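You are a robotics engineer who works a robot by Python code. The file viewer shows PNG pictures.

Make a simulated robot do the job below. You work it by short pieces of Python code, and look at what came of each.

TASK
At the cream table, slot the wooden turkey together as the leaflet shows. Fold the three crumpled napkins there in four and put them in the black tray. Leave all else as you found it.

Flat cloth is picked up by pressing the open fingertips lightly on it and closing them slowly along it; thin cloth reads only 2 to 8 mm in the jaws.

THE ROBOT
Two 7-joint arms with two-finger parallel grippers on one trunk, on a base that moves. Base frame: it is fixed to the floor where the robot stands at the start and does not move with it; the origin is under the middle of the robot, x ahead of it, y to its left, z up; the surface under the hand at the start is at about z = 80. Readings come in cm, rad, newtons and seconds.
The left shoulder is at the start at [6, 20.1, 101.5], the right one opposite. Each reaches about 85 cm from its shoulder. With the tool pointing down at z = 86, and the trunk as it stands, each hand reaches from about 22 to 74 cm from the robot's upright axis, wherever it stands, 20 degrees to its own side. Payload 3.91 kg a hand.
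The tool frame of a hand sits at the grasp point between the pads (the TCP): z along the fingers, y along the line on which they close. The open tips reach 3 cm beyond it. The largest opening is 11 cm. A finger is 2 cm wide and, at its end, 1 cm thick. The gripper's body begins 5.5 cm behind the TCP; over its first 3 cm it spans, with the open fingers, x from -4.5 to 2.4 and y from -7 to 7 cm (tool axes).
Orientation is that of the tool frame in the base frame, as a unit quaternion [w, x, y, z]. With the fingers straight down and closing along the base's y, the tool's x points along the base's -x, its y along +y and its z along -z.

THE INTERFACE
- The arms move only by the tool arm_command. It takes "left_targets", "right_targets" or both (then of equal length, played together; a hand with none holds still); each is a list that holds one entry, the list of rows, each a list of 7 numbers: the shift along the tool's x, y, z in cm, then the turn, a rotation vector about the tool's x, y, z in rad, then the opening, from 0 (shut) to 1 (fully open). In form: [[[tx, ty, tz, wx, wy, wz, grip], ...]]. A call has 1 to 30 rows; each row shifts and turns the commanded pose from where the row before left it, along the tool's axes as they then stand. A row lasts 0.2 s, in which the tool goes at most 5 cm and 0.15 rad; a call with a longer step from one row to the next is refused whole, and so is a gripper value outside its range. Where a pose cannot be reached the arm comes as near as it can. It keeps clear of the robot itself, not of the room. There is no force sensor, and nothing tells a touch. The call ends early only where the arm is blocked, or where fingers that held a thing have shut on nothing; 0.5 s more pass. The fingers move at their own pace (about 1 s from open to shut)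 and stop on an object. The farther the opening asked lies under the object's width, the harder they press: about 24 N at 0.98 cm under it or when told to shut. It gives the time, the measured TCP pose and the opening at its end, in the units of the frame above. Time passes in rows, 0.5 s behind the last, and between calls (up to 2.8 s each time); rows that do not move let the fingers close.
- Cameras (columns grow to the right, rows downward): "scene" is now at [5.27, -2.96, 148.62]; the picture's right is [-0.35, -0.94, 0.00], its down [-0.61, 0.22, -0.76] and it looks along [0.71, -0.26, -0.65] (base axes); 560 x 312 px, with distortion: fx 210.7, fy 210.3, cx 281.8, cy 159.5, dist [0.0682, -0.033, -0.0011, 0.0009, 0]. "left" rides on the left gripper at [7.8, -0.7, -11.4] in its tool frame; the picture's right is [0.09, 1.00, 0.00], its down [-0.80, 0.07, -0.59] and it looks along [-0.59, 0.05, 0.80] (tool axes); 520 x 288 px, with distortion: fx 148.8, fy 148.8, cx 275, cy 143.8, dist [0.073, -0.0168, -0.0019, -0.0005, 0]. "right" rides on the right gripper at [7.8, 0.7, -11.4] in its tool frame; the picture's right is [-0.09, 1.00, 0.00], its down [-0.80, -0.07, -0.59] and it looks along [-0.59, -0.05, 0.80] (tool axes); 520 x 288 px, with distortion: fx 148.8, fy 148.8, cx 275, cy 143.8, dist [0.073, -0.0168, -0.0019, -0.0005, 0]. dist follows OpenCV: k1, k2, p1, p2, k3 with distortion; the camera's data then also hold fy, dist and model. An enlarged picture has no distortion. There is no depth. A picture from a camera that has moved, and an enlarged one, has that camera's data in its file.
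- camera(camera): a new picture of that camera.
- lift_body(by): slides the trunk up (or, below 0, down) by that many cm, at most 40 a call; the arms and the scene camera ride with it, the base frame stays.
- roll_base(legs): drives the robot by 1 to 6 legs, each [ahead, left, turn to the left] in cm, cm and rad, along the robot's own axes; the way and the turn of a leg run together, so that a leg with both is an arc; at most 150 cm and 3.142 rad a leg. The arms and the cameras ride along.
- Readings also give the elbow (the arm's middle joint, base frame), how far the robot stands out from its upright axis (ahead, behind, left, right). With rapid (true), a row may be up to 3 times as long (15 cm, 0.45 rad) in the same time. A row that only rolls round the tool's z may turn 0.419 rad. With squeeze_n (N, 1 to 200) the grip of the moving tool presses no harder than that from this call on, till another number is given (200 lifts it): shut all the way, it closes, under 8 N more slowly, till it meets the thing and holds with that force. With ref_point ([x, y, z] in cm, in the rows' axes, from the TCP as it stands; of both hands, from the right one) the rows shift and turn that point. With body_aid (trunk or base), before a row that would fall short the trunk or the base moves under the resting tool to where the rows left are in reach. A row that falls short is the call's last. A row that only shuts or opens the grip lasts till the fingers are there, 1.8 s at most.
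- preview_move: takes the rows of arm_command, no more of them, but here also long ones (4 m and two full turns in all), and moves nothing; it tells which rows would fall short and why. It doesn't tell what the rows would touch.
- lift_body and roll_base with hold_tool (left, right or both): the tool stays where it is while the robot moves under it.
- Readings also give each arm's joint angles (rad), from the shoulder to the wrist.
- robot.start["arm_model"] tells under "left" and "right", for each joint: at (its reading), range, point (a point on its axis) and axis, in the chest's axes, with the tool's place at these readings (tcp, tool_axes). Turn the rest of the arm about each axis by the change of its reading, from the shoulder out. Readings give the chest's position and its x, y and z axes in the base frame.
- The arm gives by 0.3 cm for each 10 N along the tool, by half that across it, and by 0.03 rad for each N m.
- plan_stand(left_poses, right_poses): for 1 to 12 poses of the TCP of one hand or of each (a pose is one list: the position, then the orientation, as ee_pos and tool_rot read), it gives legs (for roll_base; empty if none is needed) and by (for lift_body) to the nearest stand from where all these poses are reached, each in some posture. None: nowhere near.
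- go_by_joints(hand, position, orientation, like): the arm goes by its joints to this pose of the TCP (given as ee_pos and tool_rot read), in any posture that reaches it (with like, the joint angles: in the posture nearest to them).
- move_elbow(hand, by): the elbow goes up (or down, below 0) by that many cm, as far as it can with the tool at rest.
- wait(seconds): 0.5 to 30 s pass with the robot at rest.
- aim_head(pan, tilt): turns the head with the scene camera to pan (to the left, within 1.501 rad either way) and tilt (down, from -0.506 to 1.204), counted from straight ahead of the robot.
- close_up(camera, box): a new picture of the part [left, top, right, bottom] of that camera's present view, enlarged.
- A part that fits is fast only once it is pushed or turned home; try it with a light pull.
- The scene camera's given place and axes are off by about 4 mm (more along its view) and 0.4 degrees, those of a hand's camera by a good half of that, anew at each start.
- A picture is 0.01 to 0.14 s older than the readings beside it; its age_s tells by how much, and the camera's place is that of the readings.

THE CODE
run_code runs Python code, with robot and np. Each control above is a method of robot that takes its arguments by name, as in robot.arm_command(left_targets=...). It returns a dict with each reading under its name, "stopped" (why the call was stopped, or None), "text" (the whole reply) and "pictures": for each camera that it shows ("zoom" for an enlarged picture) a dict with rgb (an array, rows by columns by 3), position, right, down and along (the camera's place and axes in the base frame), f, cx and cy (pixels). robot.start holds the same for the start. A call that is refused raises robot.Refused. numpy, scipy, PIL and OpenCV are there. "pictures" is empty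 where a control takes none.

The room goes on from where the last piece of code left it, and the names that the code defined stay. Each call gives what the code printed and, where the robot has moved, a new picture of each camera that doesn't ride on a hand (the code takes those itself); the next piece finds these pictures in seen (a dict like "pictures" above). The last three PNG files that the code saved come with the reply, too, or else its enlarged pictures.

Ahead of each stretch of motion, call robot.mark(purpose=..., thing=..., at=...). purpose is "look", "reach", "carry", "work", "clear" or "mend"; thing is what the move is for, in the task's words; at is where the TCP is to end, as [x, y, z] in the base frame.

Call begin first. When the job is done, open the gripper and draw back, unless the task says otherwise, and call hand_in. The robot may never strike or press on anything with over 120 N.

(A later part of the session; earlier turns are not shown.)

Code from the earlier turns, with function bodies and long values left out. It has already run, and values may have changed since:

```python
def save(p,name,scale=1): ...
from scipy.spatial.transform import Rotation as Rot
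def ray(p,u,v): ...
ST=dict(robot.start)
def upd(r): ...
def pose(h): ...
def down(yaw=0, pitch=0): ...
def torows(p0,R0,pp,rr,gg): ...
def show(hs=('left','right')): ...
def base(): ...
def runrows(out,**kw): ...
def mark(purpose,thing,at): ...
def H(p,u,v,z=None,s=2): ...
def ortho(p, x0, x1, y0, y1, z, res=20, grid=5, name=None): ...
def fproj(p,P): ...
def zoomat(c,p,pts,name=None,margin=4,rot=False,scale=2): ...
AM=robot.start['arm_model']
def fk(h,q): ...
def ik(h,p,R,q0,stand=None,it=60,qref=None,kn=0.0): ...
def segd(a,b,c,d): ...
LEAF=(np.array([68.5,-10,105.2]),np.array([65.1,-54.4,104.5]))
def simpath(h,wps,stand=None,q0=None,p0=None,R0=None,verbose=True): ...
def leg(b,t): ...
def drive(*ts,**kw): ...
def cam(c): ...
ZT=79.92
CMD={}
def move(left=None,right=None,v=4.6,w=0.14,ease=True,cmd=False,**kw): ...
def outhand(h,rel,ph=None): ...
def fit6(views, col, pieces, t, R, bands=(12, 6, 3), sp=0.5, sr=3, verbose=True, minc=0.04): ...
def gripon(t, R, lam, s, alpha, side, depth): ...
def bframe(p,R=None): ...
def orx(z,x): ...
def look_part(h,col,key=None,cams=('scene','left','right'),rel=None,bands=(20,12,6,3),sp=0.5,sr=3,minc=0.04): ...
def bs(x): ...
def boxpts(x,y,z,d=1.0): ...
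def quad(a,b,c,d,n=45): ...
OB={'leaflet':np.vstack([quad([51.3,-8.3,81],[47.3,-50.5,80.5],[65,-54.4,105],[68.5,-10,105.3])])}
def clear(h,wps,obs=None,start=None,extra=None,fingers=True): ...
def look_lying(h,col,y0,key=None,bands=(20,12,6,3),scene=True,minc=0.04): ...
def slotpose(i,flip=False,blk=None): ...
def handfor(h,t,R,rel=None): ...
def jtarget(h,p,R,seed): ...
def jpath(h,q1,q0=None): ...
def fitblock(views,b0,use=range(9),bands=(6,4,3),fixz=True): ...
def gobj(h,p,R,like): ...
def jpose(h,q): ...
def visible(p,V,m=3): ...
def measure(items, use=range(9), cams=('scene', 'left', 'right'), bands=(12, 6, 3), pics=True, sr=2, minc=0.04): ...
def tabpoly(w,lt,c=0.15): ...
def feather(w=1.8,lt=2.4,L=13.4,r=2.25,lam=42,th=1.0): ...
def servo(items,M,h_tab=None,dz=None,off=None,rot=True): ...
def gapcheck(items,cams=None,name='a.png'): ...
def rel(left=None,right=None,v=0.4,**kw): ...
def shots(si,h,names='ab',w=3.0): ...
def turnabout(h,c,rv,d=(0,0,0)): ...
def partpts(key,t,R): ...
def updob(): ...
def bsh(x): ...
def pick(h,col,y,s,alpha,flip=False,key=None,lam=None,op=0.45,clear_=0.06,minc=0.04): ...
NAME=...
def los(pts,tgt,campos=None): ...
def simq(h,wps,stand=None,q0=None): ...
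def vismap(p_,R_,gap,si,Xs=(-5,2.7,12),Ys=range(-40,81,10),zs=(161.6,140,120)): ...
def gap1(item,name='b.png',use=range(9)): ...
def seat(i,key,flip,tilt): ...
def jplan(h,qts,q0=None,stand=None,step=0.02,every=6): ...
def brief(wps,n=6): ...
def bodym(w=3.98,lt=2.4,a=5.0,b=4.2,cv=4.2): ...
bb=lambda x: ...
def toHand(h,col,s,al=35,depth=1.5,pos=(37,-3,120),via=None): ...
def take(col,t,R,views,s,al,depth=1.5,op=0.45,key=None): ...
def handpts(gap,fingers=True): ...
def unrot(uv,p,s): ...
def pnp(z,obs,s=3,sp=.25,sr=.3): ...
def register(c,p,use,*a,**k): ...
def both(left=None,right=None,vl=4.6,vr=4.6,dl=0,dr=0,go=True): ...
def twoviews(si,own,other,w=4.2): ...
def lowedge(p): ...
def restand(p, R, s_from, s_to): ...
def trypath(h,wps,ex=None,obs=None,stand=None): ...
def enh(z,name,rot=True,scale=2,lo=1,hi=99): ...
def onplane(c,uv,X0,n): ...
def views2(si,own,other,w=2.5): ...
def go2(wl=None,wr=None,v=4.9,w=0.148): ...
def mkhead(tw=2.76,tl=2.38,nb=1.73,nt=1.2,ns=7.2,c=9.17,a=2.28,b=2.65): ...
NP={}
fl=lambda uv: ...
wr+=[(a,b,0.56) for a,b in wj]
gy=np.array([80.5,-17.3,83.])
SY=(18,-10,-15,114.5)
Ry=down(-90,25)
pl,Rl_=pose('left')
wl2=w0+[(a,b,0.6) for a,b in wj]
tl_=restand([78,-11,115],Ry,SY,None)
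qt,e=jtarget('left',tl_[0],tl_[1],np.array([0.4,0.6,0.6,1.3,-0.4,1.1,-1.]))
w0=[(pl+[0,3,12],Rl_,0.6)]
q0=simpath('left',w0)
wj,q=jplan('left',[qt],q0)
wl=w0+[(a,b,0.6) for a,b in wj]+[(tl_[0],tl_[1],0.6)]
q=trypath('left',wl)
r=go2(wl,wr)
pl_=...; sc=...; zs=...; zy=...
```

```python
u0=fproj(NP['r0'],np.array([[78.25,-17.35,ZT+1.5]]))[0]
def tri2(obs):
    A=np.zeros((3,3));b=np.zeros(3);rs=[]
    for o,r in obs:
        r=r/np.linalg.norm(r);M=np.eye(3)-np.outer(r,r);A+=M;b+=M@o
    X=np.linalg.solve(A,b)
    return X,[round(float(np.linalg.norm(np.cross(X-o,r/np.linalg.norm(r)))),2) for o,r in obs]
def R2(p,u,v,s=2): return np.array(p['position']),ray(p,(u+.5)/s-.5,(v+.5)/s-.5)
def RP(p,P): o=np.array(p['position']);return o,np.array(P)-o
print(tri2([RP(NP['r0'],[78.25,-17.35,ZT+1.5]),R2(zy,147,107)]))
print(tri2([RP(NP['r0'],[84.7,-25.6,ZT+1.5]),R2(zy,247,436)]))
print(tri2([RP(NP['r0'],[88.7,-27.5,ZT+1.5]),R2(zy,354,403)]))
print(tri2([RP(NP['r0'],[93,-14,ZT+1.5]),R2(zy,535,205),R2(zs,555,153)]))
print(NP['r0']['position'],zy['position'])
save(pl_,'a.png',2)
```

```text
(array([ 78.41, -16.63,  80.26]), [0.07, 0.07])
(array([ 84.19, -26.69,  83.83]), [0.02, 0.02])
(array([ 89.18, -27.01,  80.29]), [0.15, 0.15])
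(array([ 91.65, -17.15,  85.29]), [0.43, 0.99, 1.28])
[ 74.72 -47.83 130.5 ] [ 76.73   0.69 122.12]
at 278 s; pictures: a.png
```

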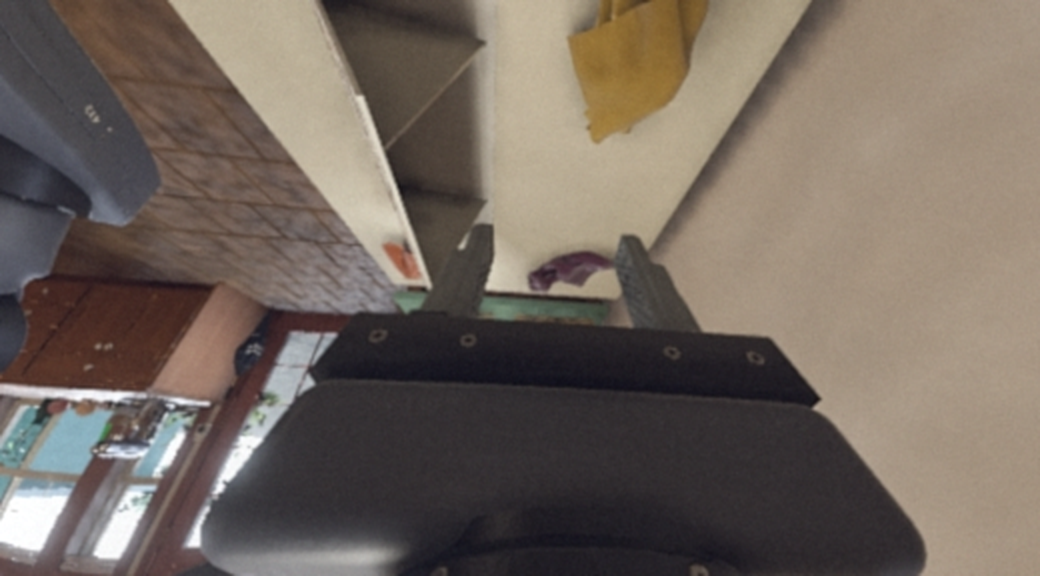

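```python
def tipto(c,R,z):
    # TCP for which the lowest fingertip edge lies at height z over the point c (xy)
    x=R.apply([1,0,0]);low=3*R.apply([0,0,1])-x*np.sign(x[2])*(1.0 if abs(x[2])>0.05 else 0)*0.6
    zlow=3*R.apply([0,0,1])[2]-abs(x[2])
    return np.array([c[0]-low[0],c[1]-low[1],z-zlow])
Ry=down(-90,20);gy=tipto([80.9,-16.7],Ry,ZT+0.05);print(gy)
wl=[(gy+[0,2,20],Ry,0.45),(gy+[0,0,6],Ry,0.37)]
simpath('left',wl+[(gy,Ry,0)]);clear('left',wl+[(gy,Ry,0.37)])
mark('reach','yellow napkin',gy);move(left=wl,v=4);show(['left'])
pl_=cam('left');zy2=zoomat('left',pl_,[[75,-8,80],[90,-27,85],[75,-27,80],[90,-8,85]],'b.png');save(pl_,'a.png',2)
```

```text
[ 80.9  -16.24  83.13]
left [ 80.9 -14.2 103.1] err 0.00 q [ 0.38  1.12  1.    1.12 -0.96  1.25 -0.79] elb [ 60.  16. 125.] wr [ 81.  -7. 122.] leaf 11.7 margin 0.68
left [ 80.9 -16.2  89.1] err 0.00 q [ 0.39  1.36  0.89  1.1  -1.08  1.03 -0.8 ] elb [ 62.  14. 117.] wr [ 81.  -9. 108.] leaf 11.3 margin 0.70
left [ 80.9 -16.2  83.1] err 0.00 q [ 0.4   1.47  0.85  1.04 -1.12  0.96 -0.84] elb [ 62.  13. 113.] wr [ 81.  -9. 102.] leaf 9.9 margin 0.59
{'leaflet': (np.float64(6.6), array([ 80.9, -14.5, 101.4]), array([ 2.4, -5.8, -5.5])), 'turkey': (np.float64(23.2), array([ 80.9, -16.2,  83.1]), array([  2.6,  -5.4, -12. ])), 'block': (np.float64(25.3), array([ 80.9, -16.2,  83.1]), array([ 10. ,  -2.3, -10.5])), 'tray': (np.float64(6.3), array([ 80.9, -16.2,  83.1]), array([ 10. ,  -2.3, -10.5])), 'wall': (np.float64(18.5), array([ 80.9, -14.2, 103.3]), array([-2.4,  5.8, -5.5]))}
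left p [ 80.9  -16.16  89.27] z [ 0.   -0.34 -0.94] y [ 1. -0.  0.] gap 4.17 q [0.394, 1.344, 0.887, 1.114, -1.07, 1.025, -0.803] elb [ 61.48  14.03 117.4 ]
at 281 s; pictures: scene, b.png, a.png
```

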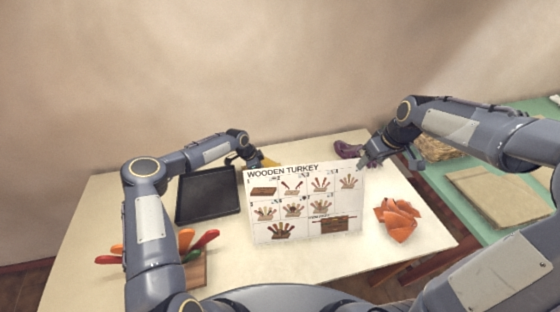

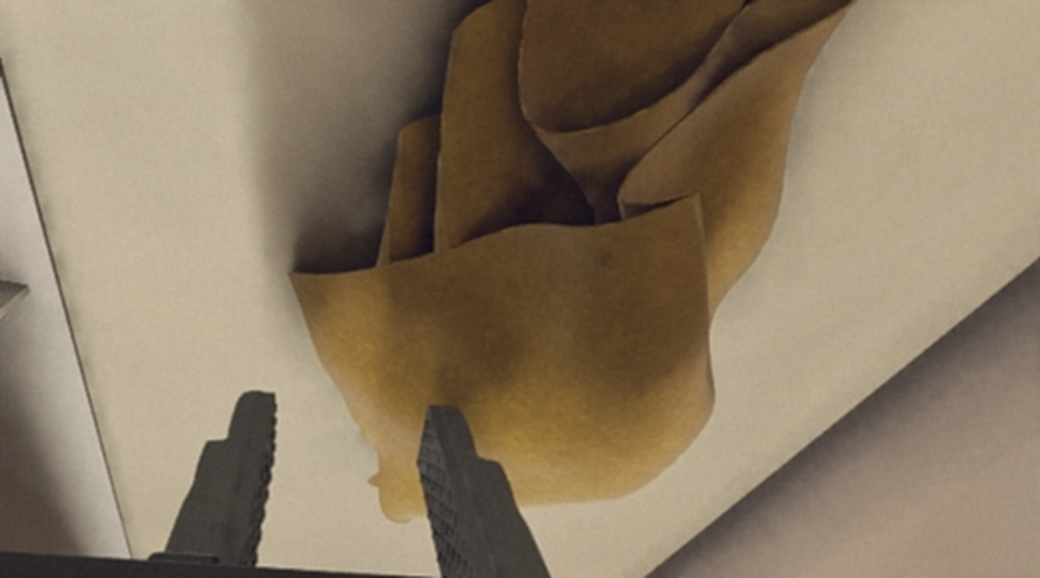

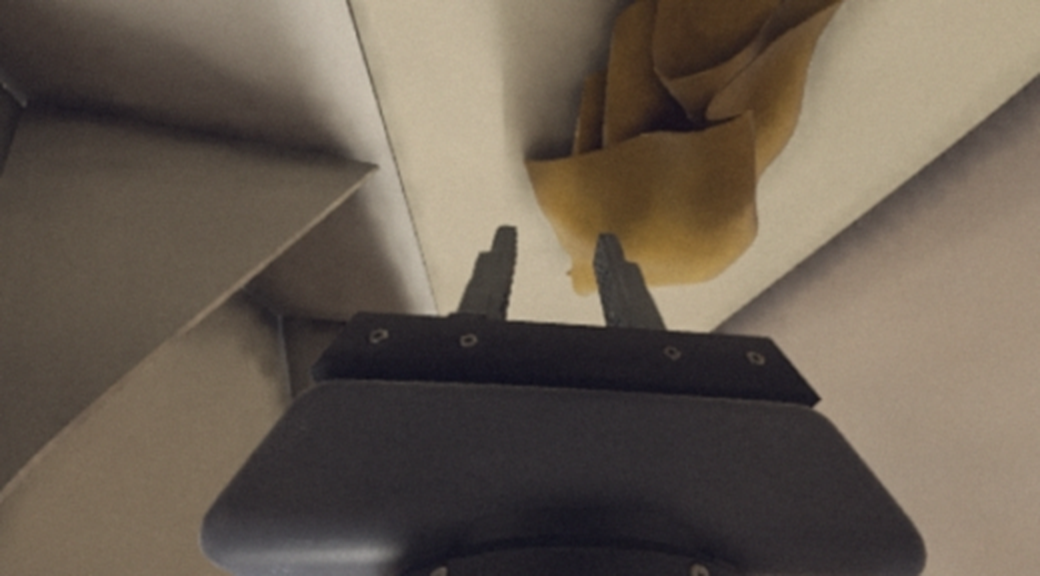

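```python
print(tri2([R2(zy2,289,273),R2(zy,147,107),RP(NP['r0'],[78.25,-17.35,ZT+1.5])]))
for uv in ((400,131),(378,265),(441,115),(434,250)): print(uv,H(zy2,*uv,z=ZT+.6),H(zy2,*uv,z=ZT+1.5))
print(H(zy,237,78,z=ZT+.6),H(zy,250,2,z=ZT+.6),H(zy,288,60,z=ZT+1.5),H(zy,203,338,z=ZT+.6),H(zy,210,387,z=ZT+.6))
def curvetri(pa,A,pb,B,s=2):
    # A: points in view a; B: polyline in view b; nearest ray pairs
    B=np.array(B,float);t=np.linspace(0,len(B)-1,200);Bd=np.c_[np.interp(t,range(len(B)),B[:,0]),np.interp(t,range(len(B)),B[:,1])];out=[]
    for a in A:
        c=[tri2([R2(pa,*a,s),R2(pb,*b,s)]) for b in Bd];i=int(np.argmin([x[1][0] for x in c]));out.append(c[i][0]);print(a,c[i][0],c[i][1],Bd[i].round())
    return np.array(out)
curvetri(zy2,[(330,271),(378,265),(434,252),(520,225)],zy,[(147,107),(195,95),(237,78),(288,60),(330,40),(362,24),(418,3)]);
```

```text
(array([ 78.48, -16.61,  80.19]), [0.13, 0.04, 0.14])
(400, 131) [ 81.59 -11.82  80.52] [ 81.5  -11.44  81.42]
(378, 265) [ 81.55 -15.78  80.52] [ 81.45 -15.2   81.42]
(441, 115) [ 82.59 -11.35  80.52] [ 82.45 -11.    81.42]
(434, 250) [ 83.25 -15.09  80.52] [ 83.07 -14.54  81.42]
[ 81.48 -15.39  80.52] [ 81.47 -13.31  80.52] [ 82.97 -14.39  81.42] [ 81.93 -24.61  80.52] [ 82.64 -26.8   80.52]
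(330, 271) [ 79.98 -15.89  80.91] [0.01, 0.01] [192.  96.]
(378, 265) [ 81.38 -14.73  82.14] [0.01, 0.01] [240.  77.]
(434, 252) [ 82.87 -13.98  82.44] [0.0, 0.0] [290.  59.]
(520, 225) [ 84.8  -12.68  83.  ] [0.0, 0.0] [362.  24.]
at 281 s; pictures: none, as the robot has not moved
```

```python
for lx,ly in ((10,0),(10,8),(12,12),(15,5),(0,12)):
    Rq=Rot.from_euler('x',-lx,degrees=True)*Rot.from_euler('y',ly,degrees=True)*down(0)
    for nm,Rq_ in (('a',Rq),('b',Rq*Rot.from_euler('z',np.pi))):
        z=Rq_.apply([0,0,1]);g_=np.array([80.3,-17,ZT+.4])-3*z
        print(lx,ly,nm,z.round(2),end=' ');simpath('left',[(g_+[0,0,6],Rq_,0),(g_,Rq_,0)],verbose=False)
        q=simpath('left',[(g_+[0,0,6],Rq_,0)],verbose=False);simpath('left',[(g_,Rq_,0)],q0=q)
```

```text
10 0 a [ 0.   -0.17 -0.98] left [ 80.3 -16.5  83.3] err 0.00 q [ 0.21  1.39  0.56  1.01 -0.94  0.96  0.78] elb [ 62.   8. 118.] wr [ 80. -13. 103.] leaf 7.7 margin 0.67
10 0 b [ 0.   -0.17 -0.98] left [ 80.3 -16.5  83.3] err 0.00 q [ 0.34  1.5   0.91  1.01 -1.32  1.13 -2.27] elb [ 62.  11. 113.] wr [ 80. -13. 103.] leaf 7.7 margin 0.56
10 8 a [-0.14 -0.17 -0.98] left [ 80.7 -16.5  83.2] err 0.00 q [ 0.19  1.47  0.62  0.8  -0.85  1.17  0.63] elb [ 62.   6. 115.] wr [ 84. -13. 103.] leaf 8.6 margin 0.59
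10 8 b [-0.14 -0.17 -0.98] left [ 80.7 -16.5  83.2] err 0.00 q [ 0.29  1.57  0.96  0.8  -1.22  1.29 -2.43] elb [ 62.   8. 111.] wr [ 84. -13. 103.] leaf 8.7 margin 0.49
12 12 a [-0.21 -0.2  -0.96] left [ 80.9 -16.4  83.2] err 0.00 q [ 0.19  1.52  0.65  0.69 -0.81  1.26  0.54] elb [ 62.   6. 114.] wr [ 85. -12. 103.] leaf 9.1 margin 0.54
12 12 b [-0.21 -0.2  -0.96] left [ 80.9 -16.4  83.2] err 0.00 q [ 0.27  1.61  1.    0.69 -1.17  1.36 -2.53] elb [ 62.   7. 110.] wr [ 85. -12. 103.] leaf 9.2 margin 0.45
15 5 a [-0.09 -0.26 -0.96] left [ 80.6 -16.2  83.2] err 0.00 q [ 0.26  1.43  0.63  0.93 -0.85  1.03  0.63] elb [ 62.   9. 116.] wr [ 82. -11. 103.] leaf 9.4 margin 0.63
15 5 b [-0.09 -0.26 -0.96] left [ 80.6 -16.2  83.2] err 0.00 q [ 0.37  1.55  0.99  0.93 -1.24  1.18 -2.41] elb [ 62.  11. 111.] wr [ 82. -11. 103.] leaf 9.6 margin 0.51
0 12 a [-0.21  0.   -0.98] left [ 80.9 -17.   83.3] err 0.00 q [ 0.06  1.59  0.58  0.51 -0.88  1.41  0.61] elb [ 62.   1. 113.] wr [ 85. -17. 103.] leaf 5.9 margin 0.47
0 12 b [-0.21  0.   -0.98] left [ 80.9 -17.   83.3] err 0.00 q [ 0.12  1.64  0.9   0.51 -1.21  1.49 -2.48] elb [ 62.   2. 111.] wr [ 85. -17. 103.] leaf 5.6 margin 0.42
at 281 s; pictures: none, as the robot has not moved
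```

```python
Rq=Rot.from_euler('x',-9,degrees=True)*Rot.from_euler('y',9,degrees=True)*down(180)
def lowz(R,gap):
    # height of the lowest fingertip corner below the TCP
    return min(R.apply([sx,sy*(gap/2+k),3])[2] for sx in(-1,1) for sy in(-1,1) for k in(0,0.8))
def attip(c,R,gap,z):
    zz=R.apply([0,0,3]);return np.array([c[0]-zz[0],c[1]-zz[1],z-lowz(R,gap)])
cy_=[80.2,-17.6];g1=attip(cy_,Rq,7.7,ZT+0.15);print(g1)
wl=[(g1+[0,0,4.5],Rq,0.7),(g1,Rq,0.7)];simpath('left',wl);clear('left',wl,obs={'l':OB['leaflet'],'t':OB['tray']})
move(left=wl,v=2);show(['left'])
pl_=cam('left');zy3=zoomat('left',pl_,[[76,-11,80],[86,-24,84],[76,-24,80],[86,-11,84]],'b.png')
```

```text
[ 80.67 -17.14  83.88]
left [ 80.7 -17.1  88.4] err 0.00 q [ 0.25  1.5   0.99  0.81 -1.18  1.39 -2.4 ] elb [ 62.   8. 114.] wr [ 84. -14. 108.] leaf 9.9 margin 0.56
left [ 80.7 -17.1  83.9] err 0.00 q [ 0.25  1.58  0.96  0.76 -1.21  1.33 -2.44] elb [ 62.   7. 112.] wr [ 84. -14. 104.] leaf 8.2 margin 0.48
{'l': (np.float64(8.3), array([ 80.9, -16.2,  89.2]), array([ -2.6,  -5.4, -12. ])), 't': (np.float64(5.6), array([ 80.7, -17.1,  83.9]), array([-0.5, -5.4, -1. ]))}
left p [ 80.65 -17.21  83.82] z [-0.16 -0.15 -0.98] y [ 0.01 -0.99  0.15] gap 7.73 q [0.255, 1.578, 0.967, 0.757, -1.213, 1.333, -2.433] elb [ 62.05   7.13 111.7 ]
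at 285 s; pictures: scene, b.png
```

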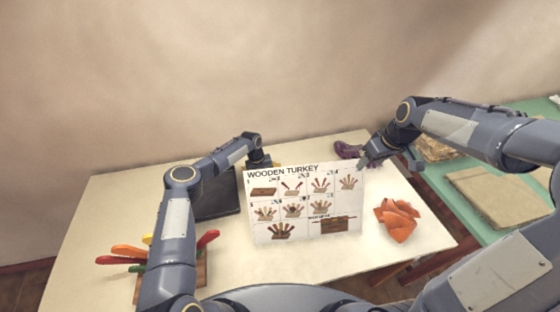

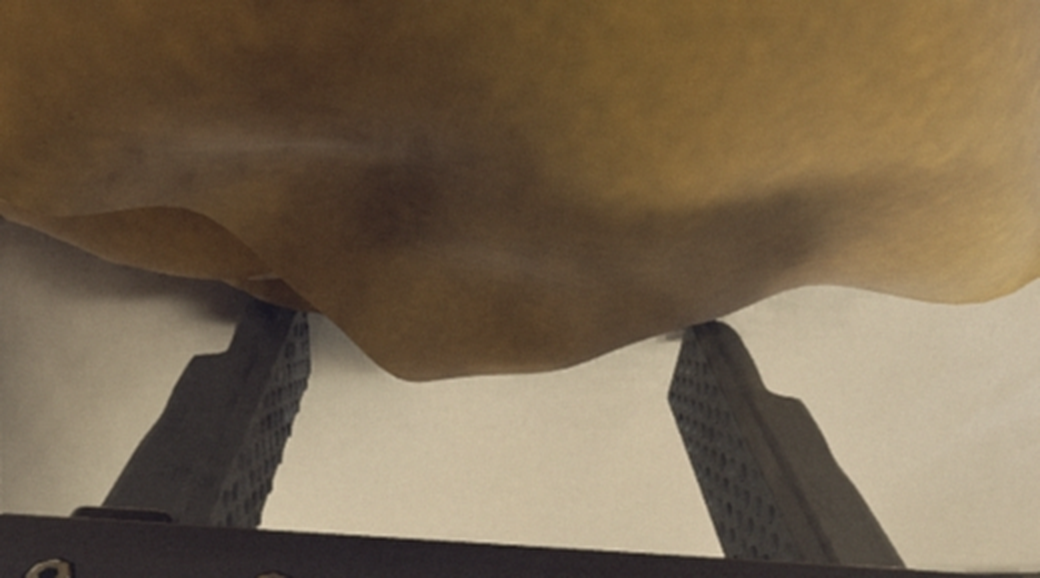

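```python
def rows_to(h,poses):
    p0,R0=CMD[h] if h in CMD and np.linalg.norm(CMD[h][0]-pose(h)[0])<1.5 else pose(h)
    p0,R0=pose(h)
    return torows(p0,R0,np.array([a[0] for a in poses]),Rot.concatenate([a[1] for a in poses]),np.array([a[2] for a in poses]))
gaps=list(np.arange(7.0,0.9,-0.65))+[0,0]
ps=[(attip(cy_,Rq,max(g_+1.2,0.5) if i<len(gaps)-1 else 0.6,ZT+0.15),Rq,g_/11) for i,g_ in enumerate(gaps)]
mark('work','yellow napkin',ps[-1][0])
runrows({'left':rows_to('left',ps)+[[0.]*6+[0.]]});show(['left'])
pl_=cam('left');zy3=zoomat('left',pl_,[[76,-11,80],[86,-24,84],[76,-24,80],[86,-11,84]],'b.png')
```

```text
left p [ 80.71 -17.1   83.38] z [-0.15 -0.16 -0.98] y [ 0.01 -0.99  0.16] gap 0.21 q [0.26, 1.581, 0.96, 0.759, -1.213, 1.321, -2.435] elb [ 62.01   7.22 111.5 ]
at 300 s; pictures: scene, b.png
```

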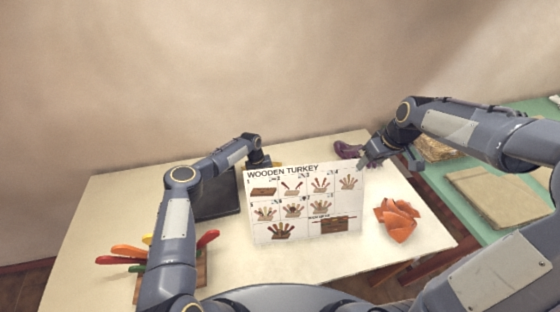

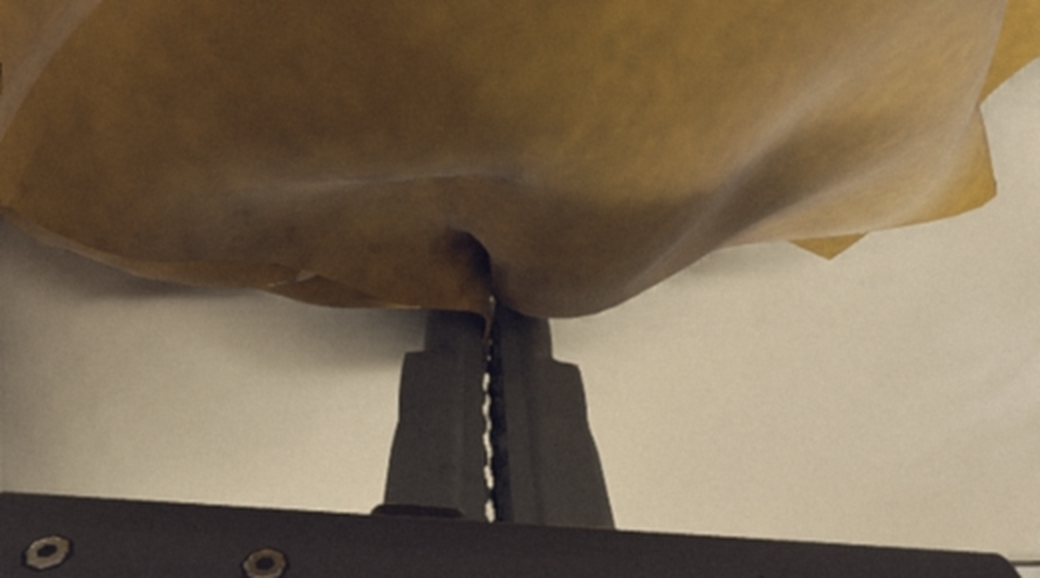

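```python
p,R=pose('left')
Rh=Rot.from_euler('z',-15,degrees=True)*Rot.from_euler('y',-25,degrees=True)*down(90)
wl=[(p+[1,2,12],Rot.from_euler('x',-6,degrees=True)*R,0),(np.array([82,-10,108.]),down(-90,15),0),(np.array([80,-6,120.]),Rot.from_euler('y',-10,degrees=True)*down(-10),0),(np.array([78,-2,130.]),Rh,0)]
simpath('left',wl);clear('left',wl,obs={'l':OB['leaflet']})
mark('carry','yellow napkin',wl[-1][0]);move(left=wl[:1],v=3);show(['left'])
pl_=cam('left');save(pl_,'a.png',2)
```

```text
left [ 81.7 -15.1  95.4] err 0.00 q [ 0.32  1.38  1.07  0.86 -1.11  1.44 -2.44] elb [ 62.  11. 117.] wr [ 85. -10. 115.] leaf 10.3 margin 0.55
left [ 82. -10. 108.] err 0.00 q [ 0.37  1.03  0.98  1.04 -0.92  1.4  -0.86] elb [ 59.  16. 128.] wr [ 82.  -5. 128.] leaf 13.5 margin 0.58
left [ 80.  -6. 120.] err 0.00 q [ 0.18  0.72  0.73  1.07 -0.88  1.53  0.53] elb [ 53.  14. 137.] wr [ 76.  -6. 140.] leaf 13.9 margin 0.48
left [ 78.  -2. 130.] err 0.00 q [ 0.2   0.39  0.61  1.2  -0.69  1.33  1.9 ] elb [ 44.  17. 143.] wr [ 70.   0. 149.] leaf 19.8 margin 0.50
{'l': (np.float64(8.2), array([ 81.9, -12.1, 102.8]), array([-2.4, -5.8, -5.5]))}
left p [ 81.67 -15.12  95.37] z [-0.16 -0.25 -0.95] y [-0.   -0.97  0.26] gap 0.21 q [0.321, 1.375, 1.082, 0.873, -1.114, 1.442, -2.442] elb [ 61.92  11.4  117.3 ]
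at 302 s; pictures: scene, a.png
```

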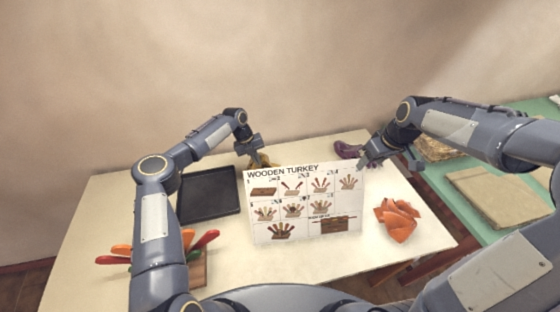

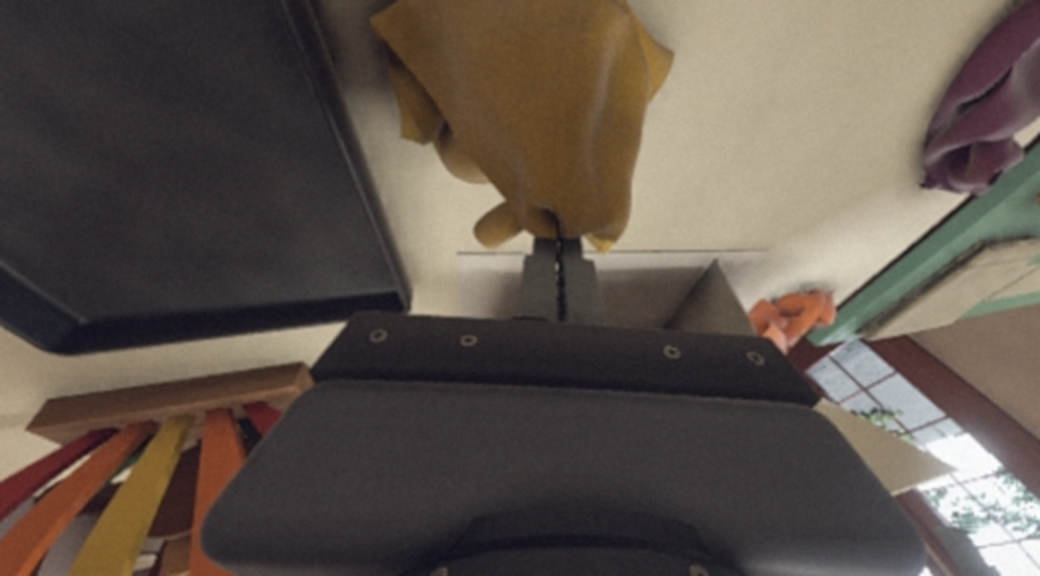

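```python
wl=[(np.array([82,-12,110.]),down(-140,8),0),(np.array([80,-9,122.]),Rot.from_euler('y',-10,degrees=True)*down(-60),0),(np.array([79,-7,128.]),Rot.from_euler('y',-18,degrees=True)*down(10),0),(np.array([78,-4,131.]),Rh,0)]
simpath('left',wl);clear('left',wl,obs={'l':OB['leaflet']})
r=go2(wl,None);show(['left'])
sc=cam('scene');zs=zoomat('scene',sc,[[78,10,80],[78,-18,135],[78,10,135],[78,-18,80]],'a.png');print(zs['rgb'].shape)
pl_=cam('left');save(pl_,'b.png',2);pr_=cam('right');save(pr_,'c.png',2)
```

```text
left [ 82. -12. 110.] err 0.00 q [ 0.17  1.14  1.    0.75 -1.05  1.72 -1.74] elb [ 60.   9. 126.] wr [ 84. -10. 130.] leaf 13.6 margin 0.29
left [ 80.  -9. 122.] err 0.00 q [ 0.13  0.8   0.87  0.96 -1.01  1.65 -0.29] elb [ 55.  12. 136.] wr [ 76.  -9. 142.] leaf 14.7 margin 0.31
left [ 79.  -7. 128.] err 0.00 q [ 0.09  0.62  0.75  1.01 -0.93  1.58  0.89] elb [ 50.  13. 140.] wr [ 73.  -7. 147.] leaf 20.9 margin 0.37
left [ 78.  -4. 131.] err 0.00 q [ 0.16  0.43  0.66  1.14 -0.75  1.38  1.95] elb [ 45.  17. 143.] wr [ 70.  -2. 150.] leaf 25.6 margin 0.45
{'l': (np.float64(9.5), array([ 81.7, -14.5,  98.2]), array([-4.7, -1.8, -7.5]))}
33 every row is in reach
left p [ 77.9   -3.83 130.81] z [ 0.41 -0.11 -0.91] y [-0.87  0.24 -0.42] gap 0.17 q [0.15, 0.414, 0.628, 1.15, -0.719, 1.372, 1.932] elb [ 44.62  16.39 142.9 ]
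(312, 560, 3)
at 311 s; pictures: scene, a.png, b.png, c.png
```

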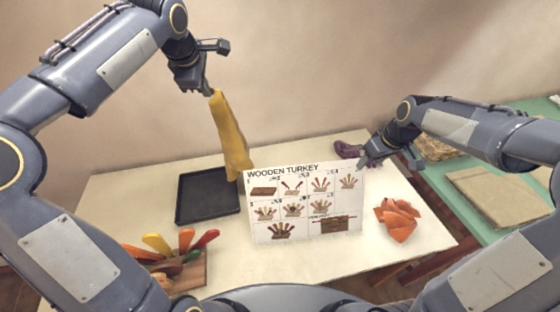

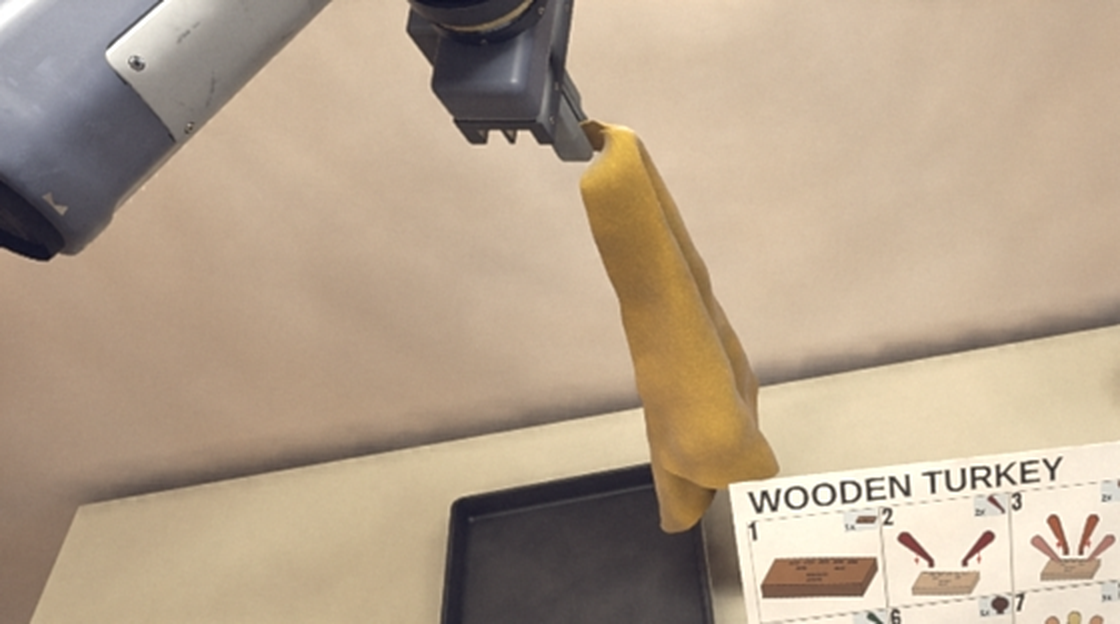

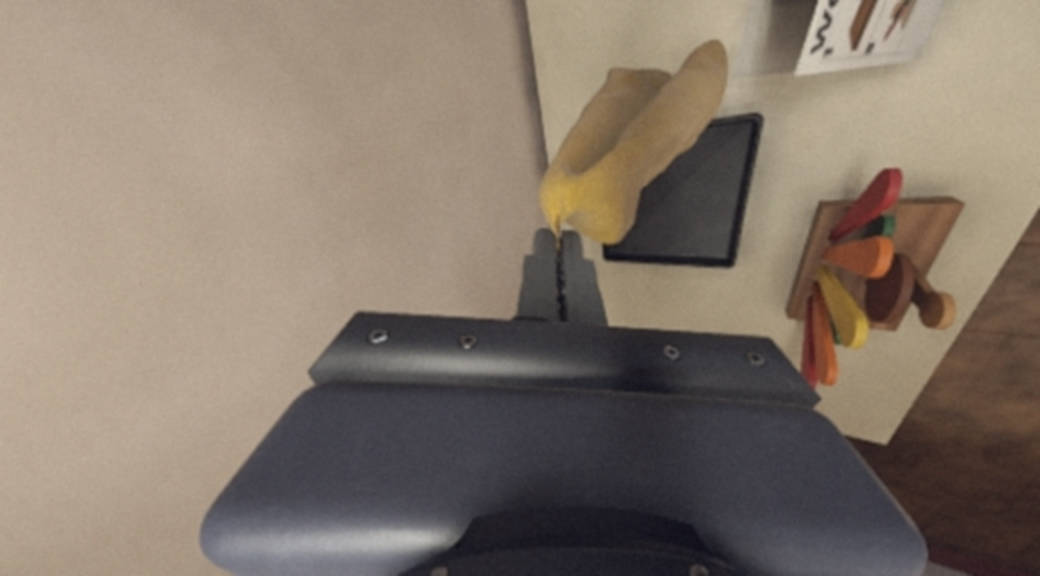

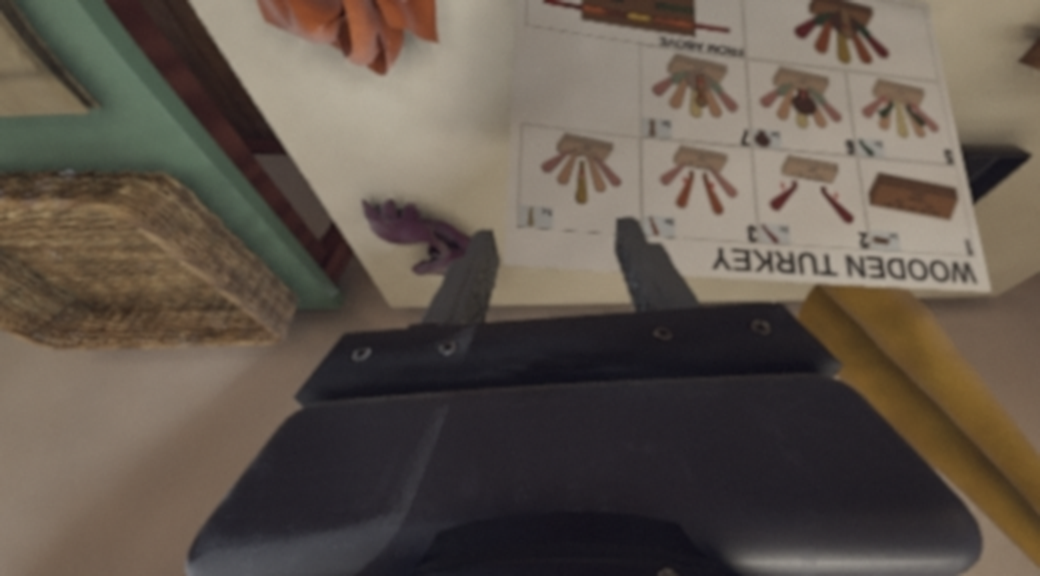

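```python
def onX(p,u,v,X,s=2):
    o,r=R2(p,u,v,s);return o+r*(X-o[0])/r[0]
for uv in ((675,530),(660,462),(778,470),(595,130)): print(uv,[onX(zs,*uv,X).round(1) for X in(75,78,81)])
print(tri2([R2(zs,778,470),R2(pl_,718,42)]))
r=upd(robot.aim_head(pan=1.45,tilt=0.7));sc=cam('scene');save(sc,'a.png',2)
ortho(sc,-40,110,20,220,0,res=5,grid=20,name='b.png');
```

```text
(675, 530) [array([75. , -3.2, 92.1]), array([78. , -2.8, 88.2]), array([81. , -2.4, 84.3])]
(660, 462) [array([ 75. ,  -3.7, 101.5]), array([78. , -3.3, 98.1]), array([81. , -2.9, 94.8])]
(778, 470) [array([ 75. , -13.1,  97.6]), array([ 78. , -13.2,  94. ]), array([ 81. , -13.3,  90.4])]
(595, 130) [array([ 75. ,  -5.6, 131.3]), array([ 78. ,  -5.3, 129.6]), array([ 81.,  -5., 128.])]
(array([ 73.3 , -13.01,  99.68]), [0.0, 0.0])
at 313 s; pictures: scene, a.png, b.png
```

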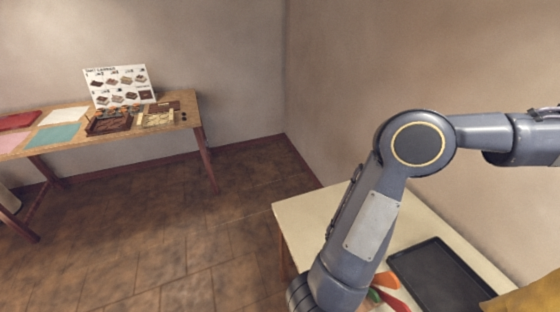

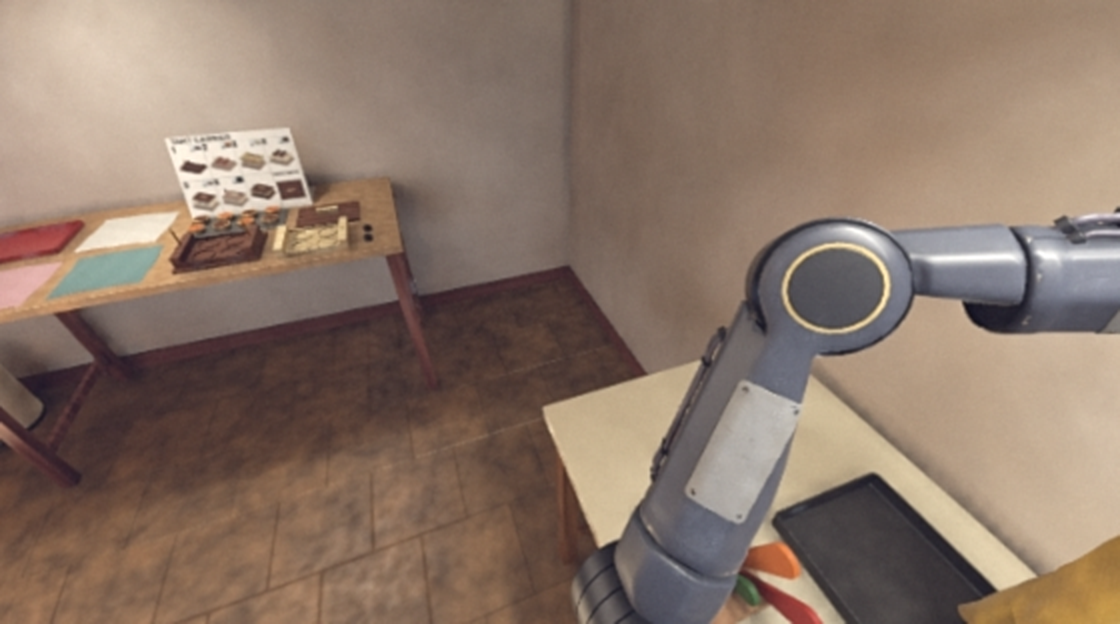

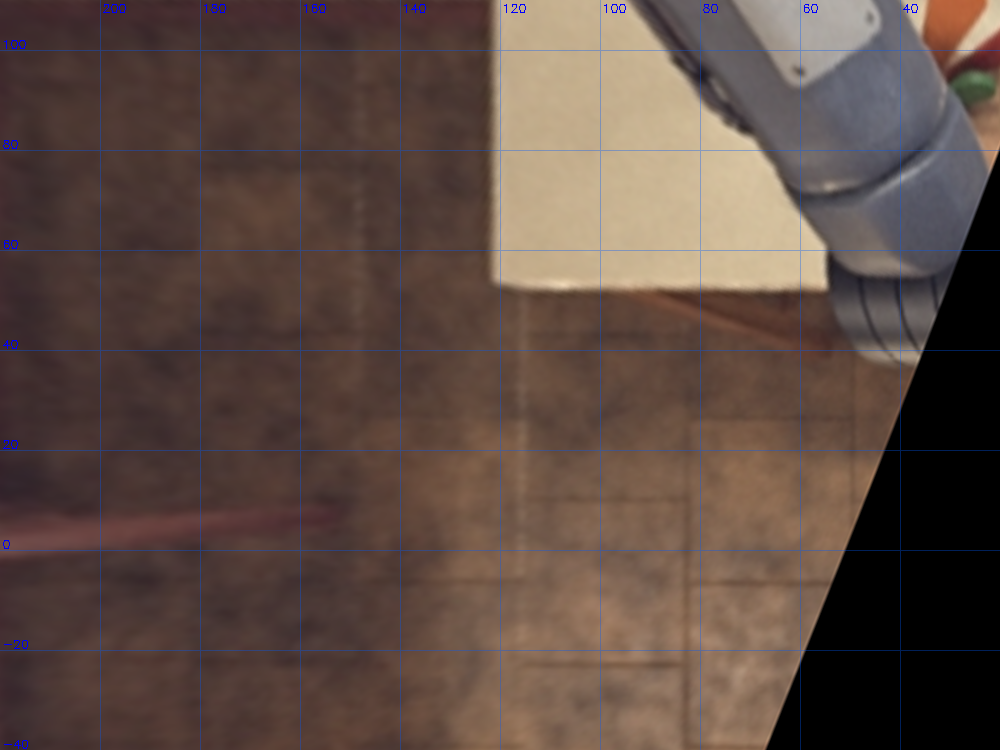

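```python
print(ST['stands out'])
upd(robot.aim_head(pan=0.15,tilt=0.85))
def sweep(ts,rels):
    b=base()
    for t in ts:
        L=np.array(leg(b,t))
        for s in(0.33,0.66,1.0):
            th=L[2]*s;V=np.eye(2) if abs(th)<1e-4 else np.array([[np.sin(th),-(1-np.cos(th))],[1-np.cos(th),np.sin(th)]])/th
            Rz=lambda a:np.array([[np.cos(a),-np.sin(a)],[np.sin(a),np.cos(a)]])
            c=b[:2]+Rz(b[2])@(V@(L[:2]*s));a=b[2]+th
            d=np.abs(Rz(-a)@(np.array([38,55])-c))-[14,17];legd=np.linalg.norm(np.maximum(d,0))-10-2.5
            print(c.round(0),round(np.degrees(a)),'leg %.0f'%legd,[(c+Rz(a)@np.array(r)).round(0) for r in rels])
        b=np.array([t[0],t[1],np.radians(t[2])])
def relxy(P):
    b=base();return Rot.from_euler('z',-b[2]).apply([P[0]-b[0],P[1]-b[1],0])[:2]
route=[(10,28,-20),(0,64,-28),(30,97,-60),(63,86,-90)]
sweep(route,[relxy(pose('left')[0]),relxy(pose('right')[0]),relxy([44.6,16.4])])
```

```text
[60.0, 29.0, 40.0, 36.0]
[15.  2.] -17 leg 28 [array([75.,  7.]), array([ 52., -36.]), array([43., 28.])]
[12. 15.] -18 leg 17 [array([73., 18.]), array([ 49., -25.]), array([41., 40.])]
[10. 28.] -20 leg 6 [array([71., 29.]), array([ 46., -13.]), array([39., 52.])]
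[ 6. 40.] -23 leg 1 [array([67., 38.]), array([40., -3.]), array([37., 62.])]
[ 3. 52.] -25 leg 4 [array([63., 47.]), array([34.,  8.]), array([34., 73.])]
[ 0. 64.] -28 leg 11 [array([60., 56.]), array([29., 19.]), array([32., 84.])]
[ 8. 77.] -39 leg 11 [array([66., 58.]), array([28., 27.]), array([43., 90.])]
[18. 88.] -49 leg 11 [array([71., 59.]), array([29., 35.]), array([55., 94.])]
[30. 97.] -60 leg 14 [array([77., 59.]), array([31., 43.]), array([68., 96.])]
[41. 95.] -70 leg 10 [array([81., 49.]), array([33., 42.]), array([79., 88.])]
[52. 92.] -80 leg 7 [array([84., 40.]), array([35., 40.]), array([88., 78.])]
[63. 86.] -90 leg 6 [array([85., 29.]), array([37., 39.]), array([95., 67.])]
at 315 s; pictures: scene
```

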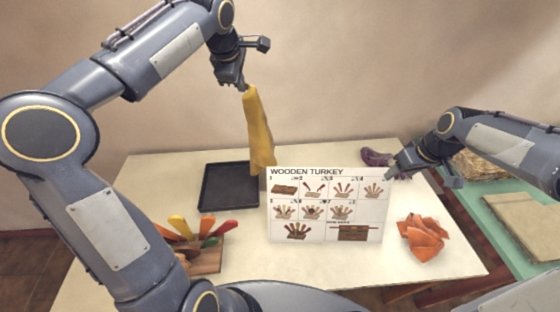

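```python
route=[(16,14,-3),(-1,34,-3),(-2,68,-25),(29,99,-60),(60,87,-90)]
sweep(route,[relxy(pose('left')[0]),relxy(pose('right')[0])])
mark('carry','yellow napkin',[82,30,131]);drive(*route);show();print(ST['stands out'])
sc=cam('scene');save(sc,'a.png',2)
```

```text
[18. -2.] -11 leg 30 [array([77.,  8.]), array([ 59., -37.])]
[17.  6.] -7 leg 22 [array([76., 20.]), array([ 61., -26.])]
[16. 14.] -3 leg 13 [array([74., 33.]), array([ 62., -15.])]
[10. 21.] -3 leg 10 [array([68., 39.]), array([56., -8.])]
[ 5. 27.] -3 leg 9 [array([63., 46.]), array([51., -2.])]
[-1. 34.] -3 leg 12 [array([57., 53.]), array([45.,  5.])]
[-3. 45.] -10 leg 12 [array([57., 56.]), array([39., 11.])]
[-3. 56.] -18 leg 13 [array([58., 60.]), array([34., 17.])]
[-2. 68.] -25 leg 15 [array([59., 63.]), array([30., 24.])]
[ 6. 80.] -37 leg 14 [array([65., 64.]), array([28., 31.])]
[16. 91.] -48 leg 14 [array([70., 63.]), array([28., 38.])]
[29. 99.] -60 leg 16 [array([76., 61.]), array([30., 45.])]
[40. 97.] -70 leg 12 [array([80., 51.]), array([31., 43.])]
[50. 93.] -80 leg 9 [array([81., 41.]), array([33., 42.])]
[60. 87.] -90 leg 6 [array([82., 30.]), array([34., 40.])]
base [59.14 87.06] -88.6 None
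left p [ 82.26  30.77 130.82] z [ 0.01 -0.42 -0.91] y [-0.02  0.91 -0.42] gap 0.17 q [0.15, 0.415, 0.627, 1.147, -0.721, 1.372, 1.934] elb [ 92.54  68.42 142.9 ]
right p [ 34.23  39.39 112.97] z [ 0.11 -0.21 -0.97] y [0.92 0.38 0.02] gap 6.16 q [-0.192, 0.253, -0.278, 1.742, -0.192, 0.932, -0.377] elb [ 29.9   72.19 145.9 ]
[60.0, 29.0, 40.0, 36.0]
at 325 s; pictures: scene, a.png
```

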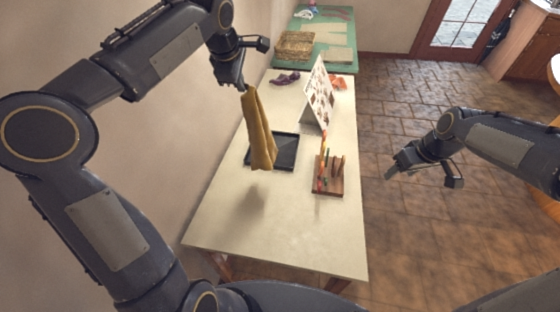

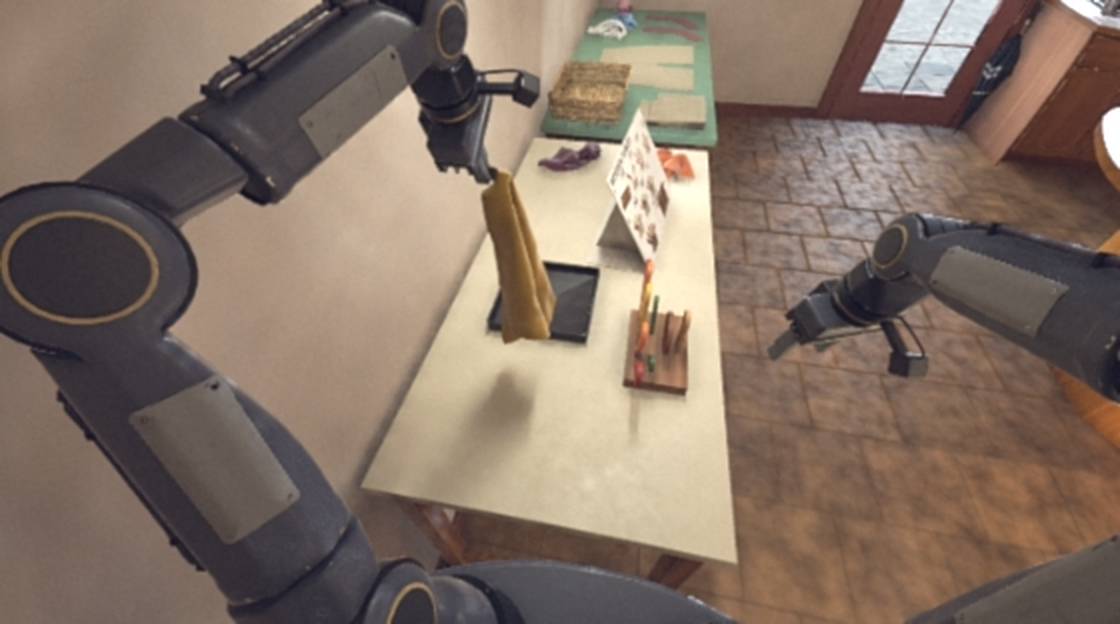

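```python
robot.wait(seconds=1.0)
sc=cam('scene');zs=zoomat('scene',sc,[[72,30,84],[90,30,108],[72,38,84],[90,38,108],[75,22,104]],margin=4);enh(zs,'a.png',rot=False)
pl_=cam('left');zl=zoomat('left',pl_,[[72,22,95],[90,22,95],[72,40,95],[90,40,95],[82,30,128]],margin=4);enh(zl,'b.png',rot=False)
zs2=zoomat('scene',sc,[[78,30,124],[88,30,135]],margin=4);enh(zs2,'c.png',rot=False)
```

```text
at 328 s; pictures: scene, a.png, b.png, c.png
```

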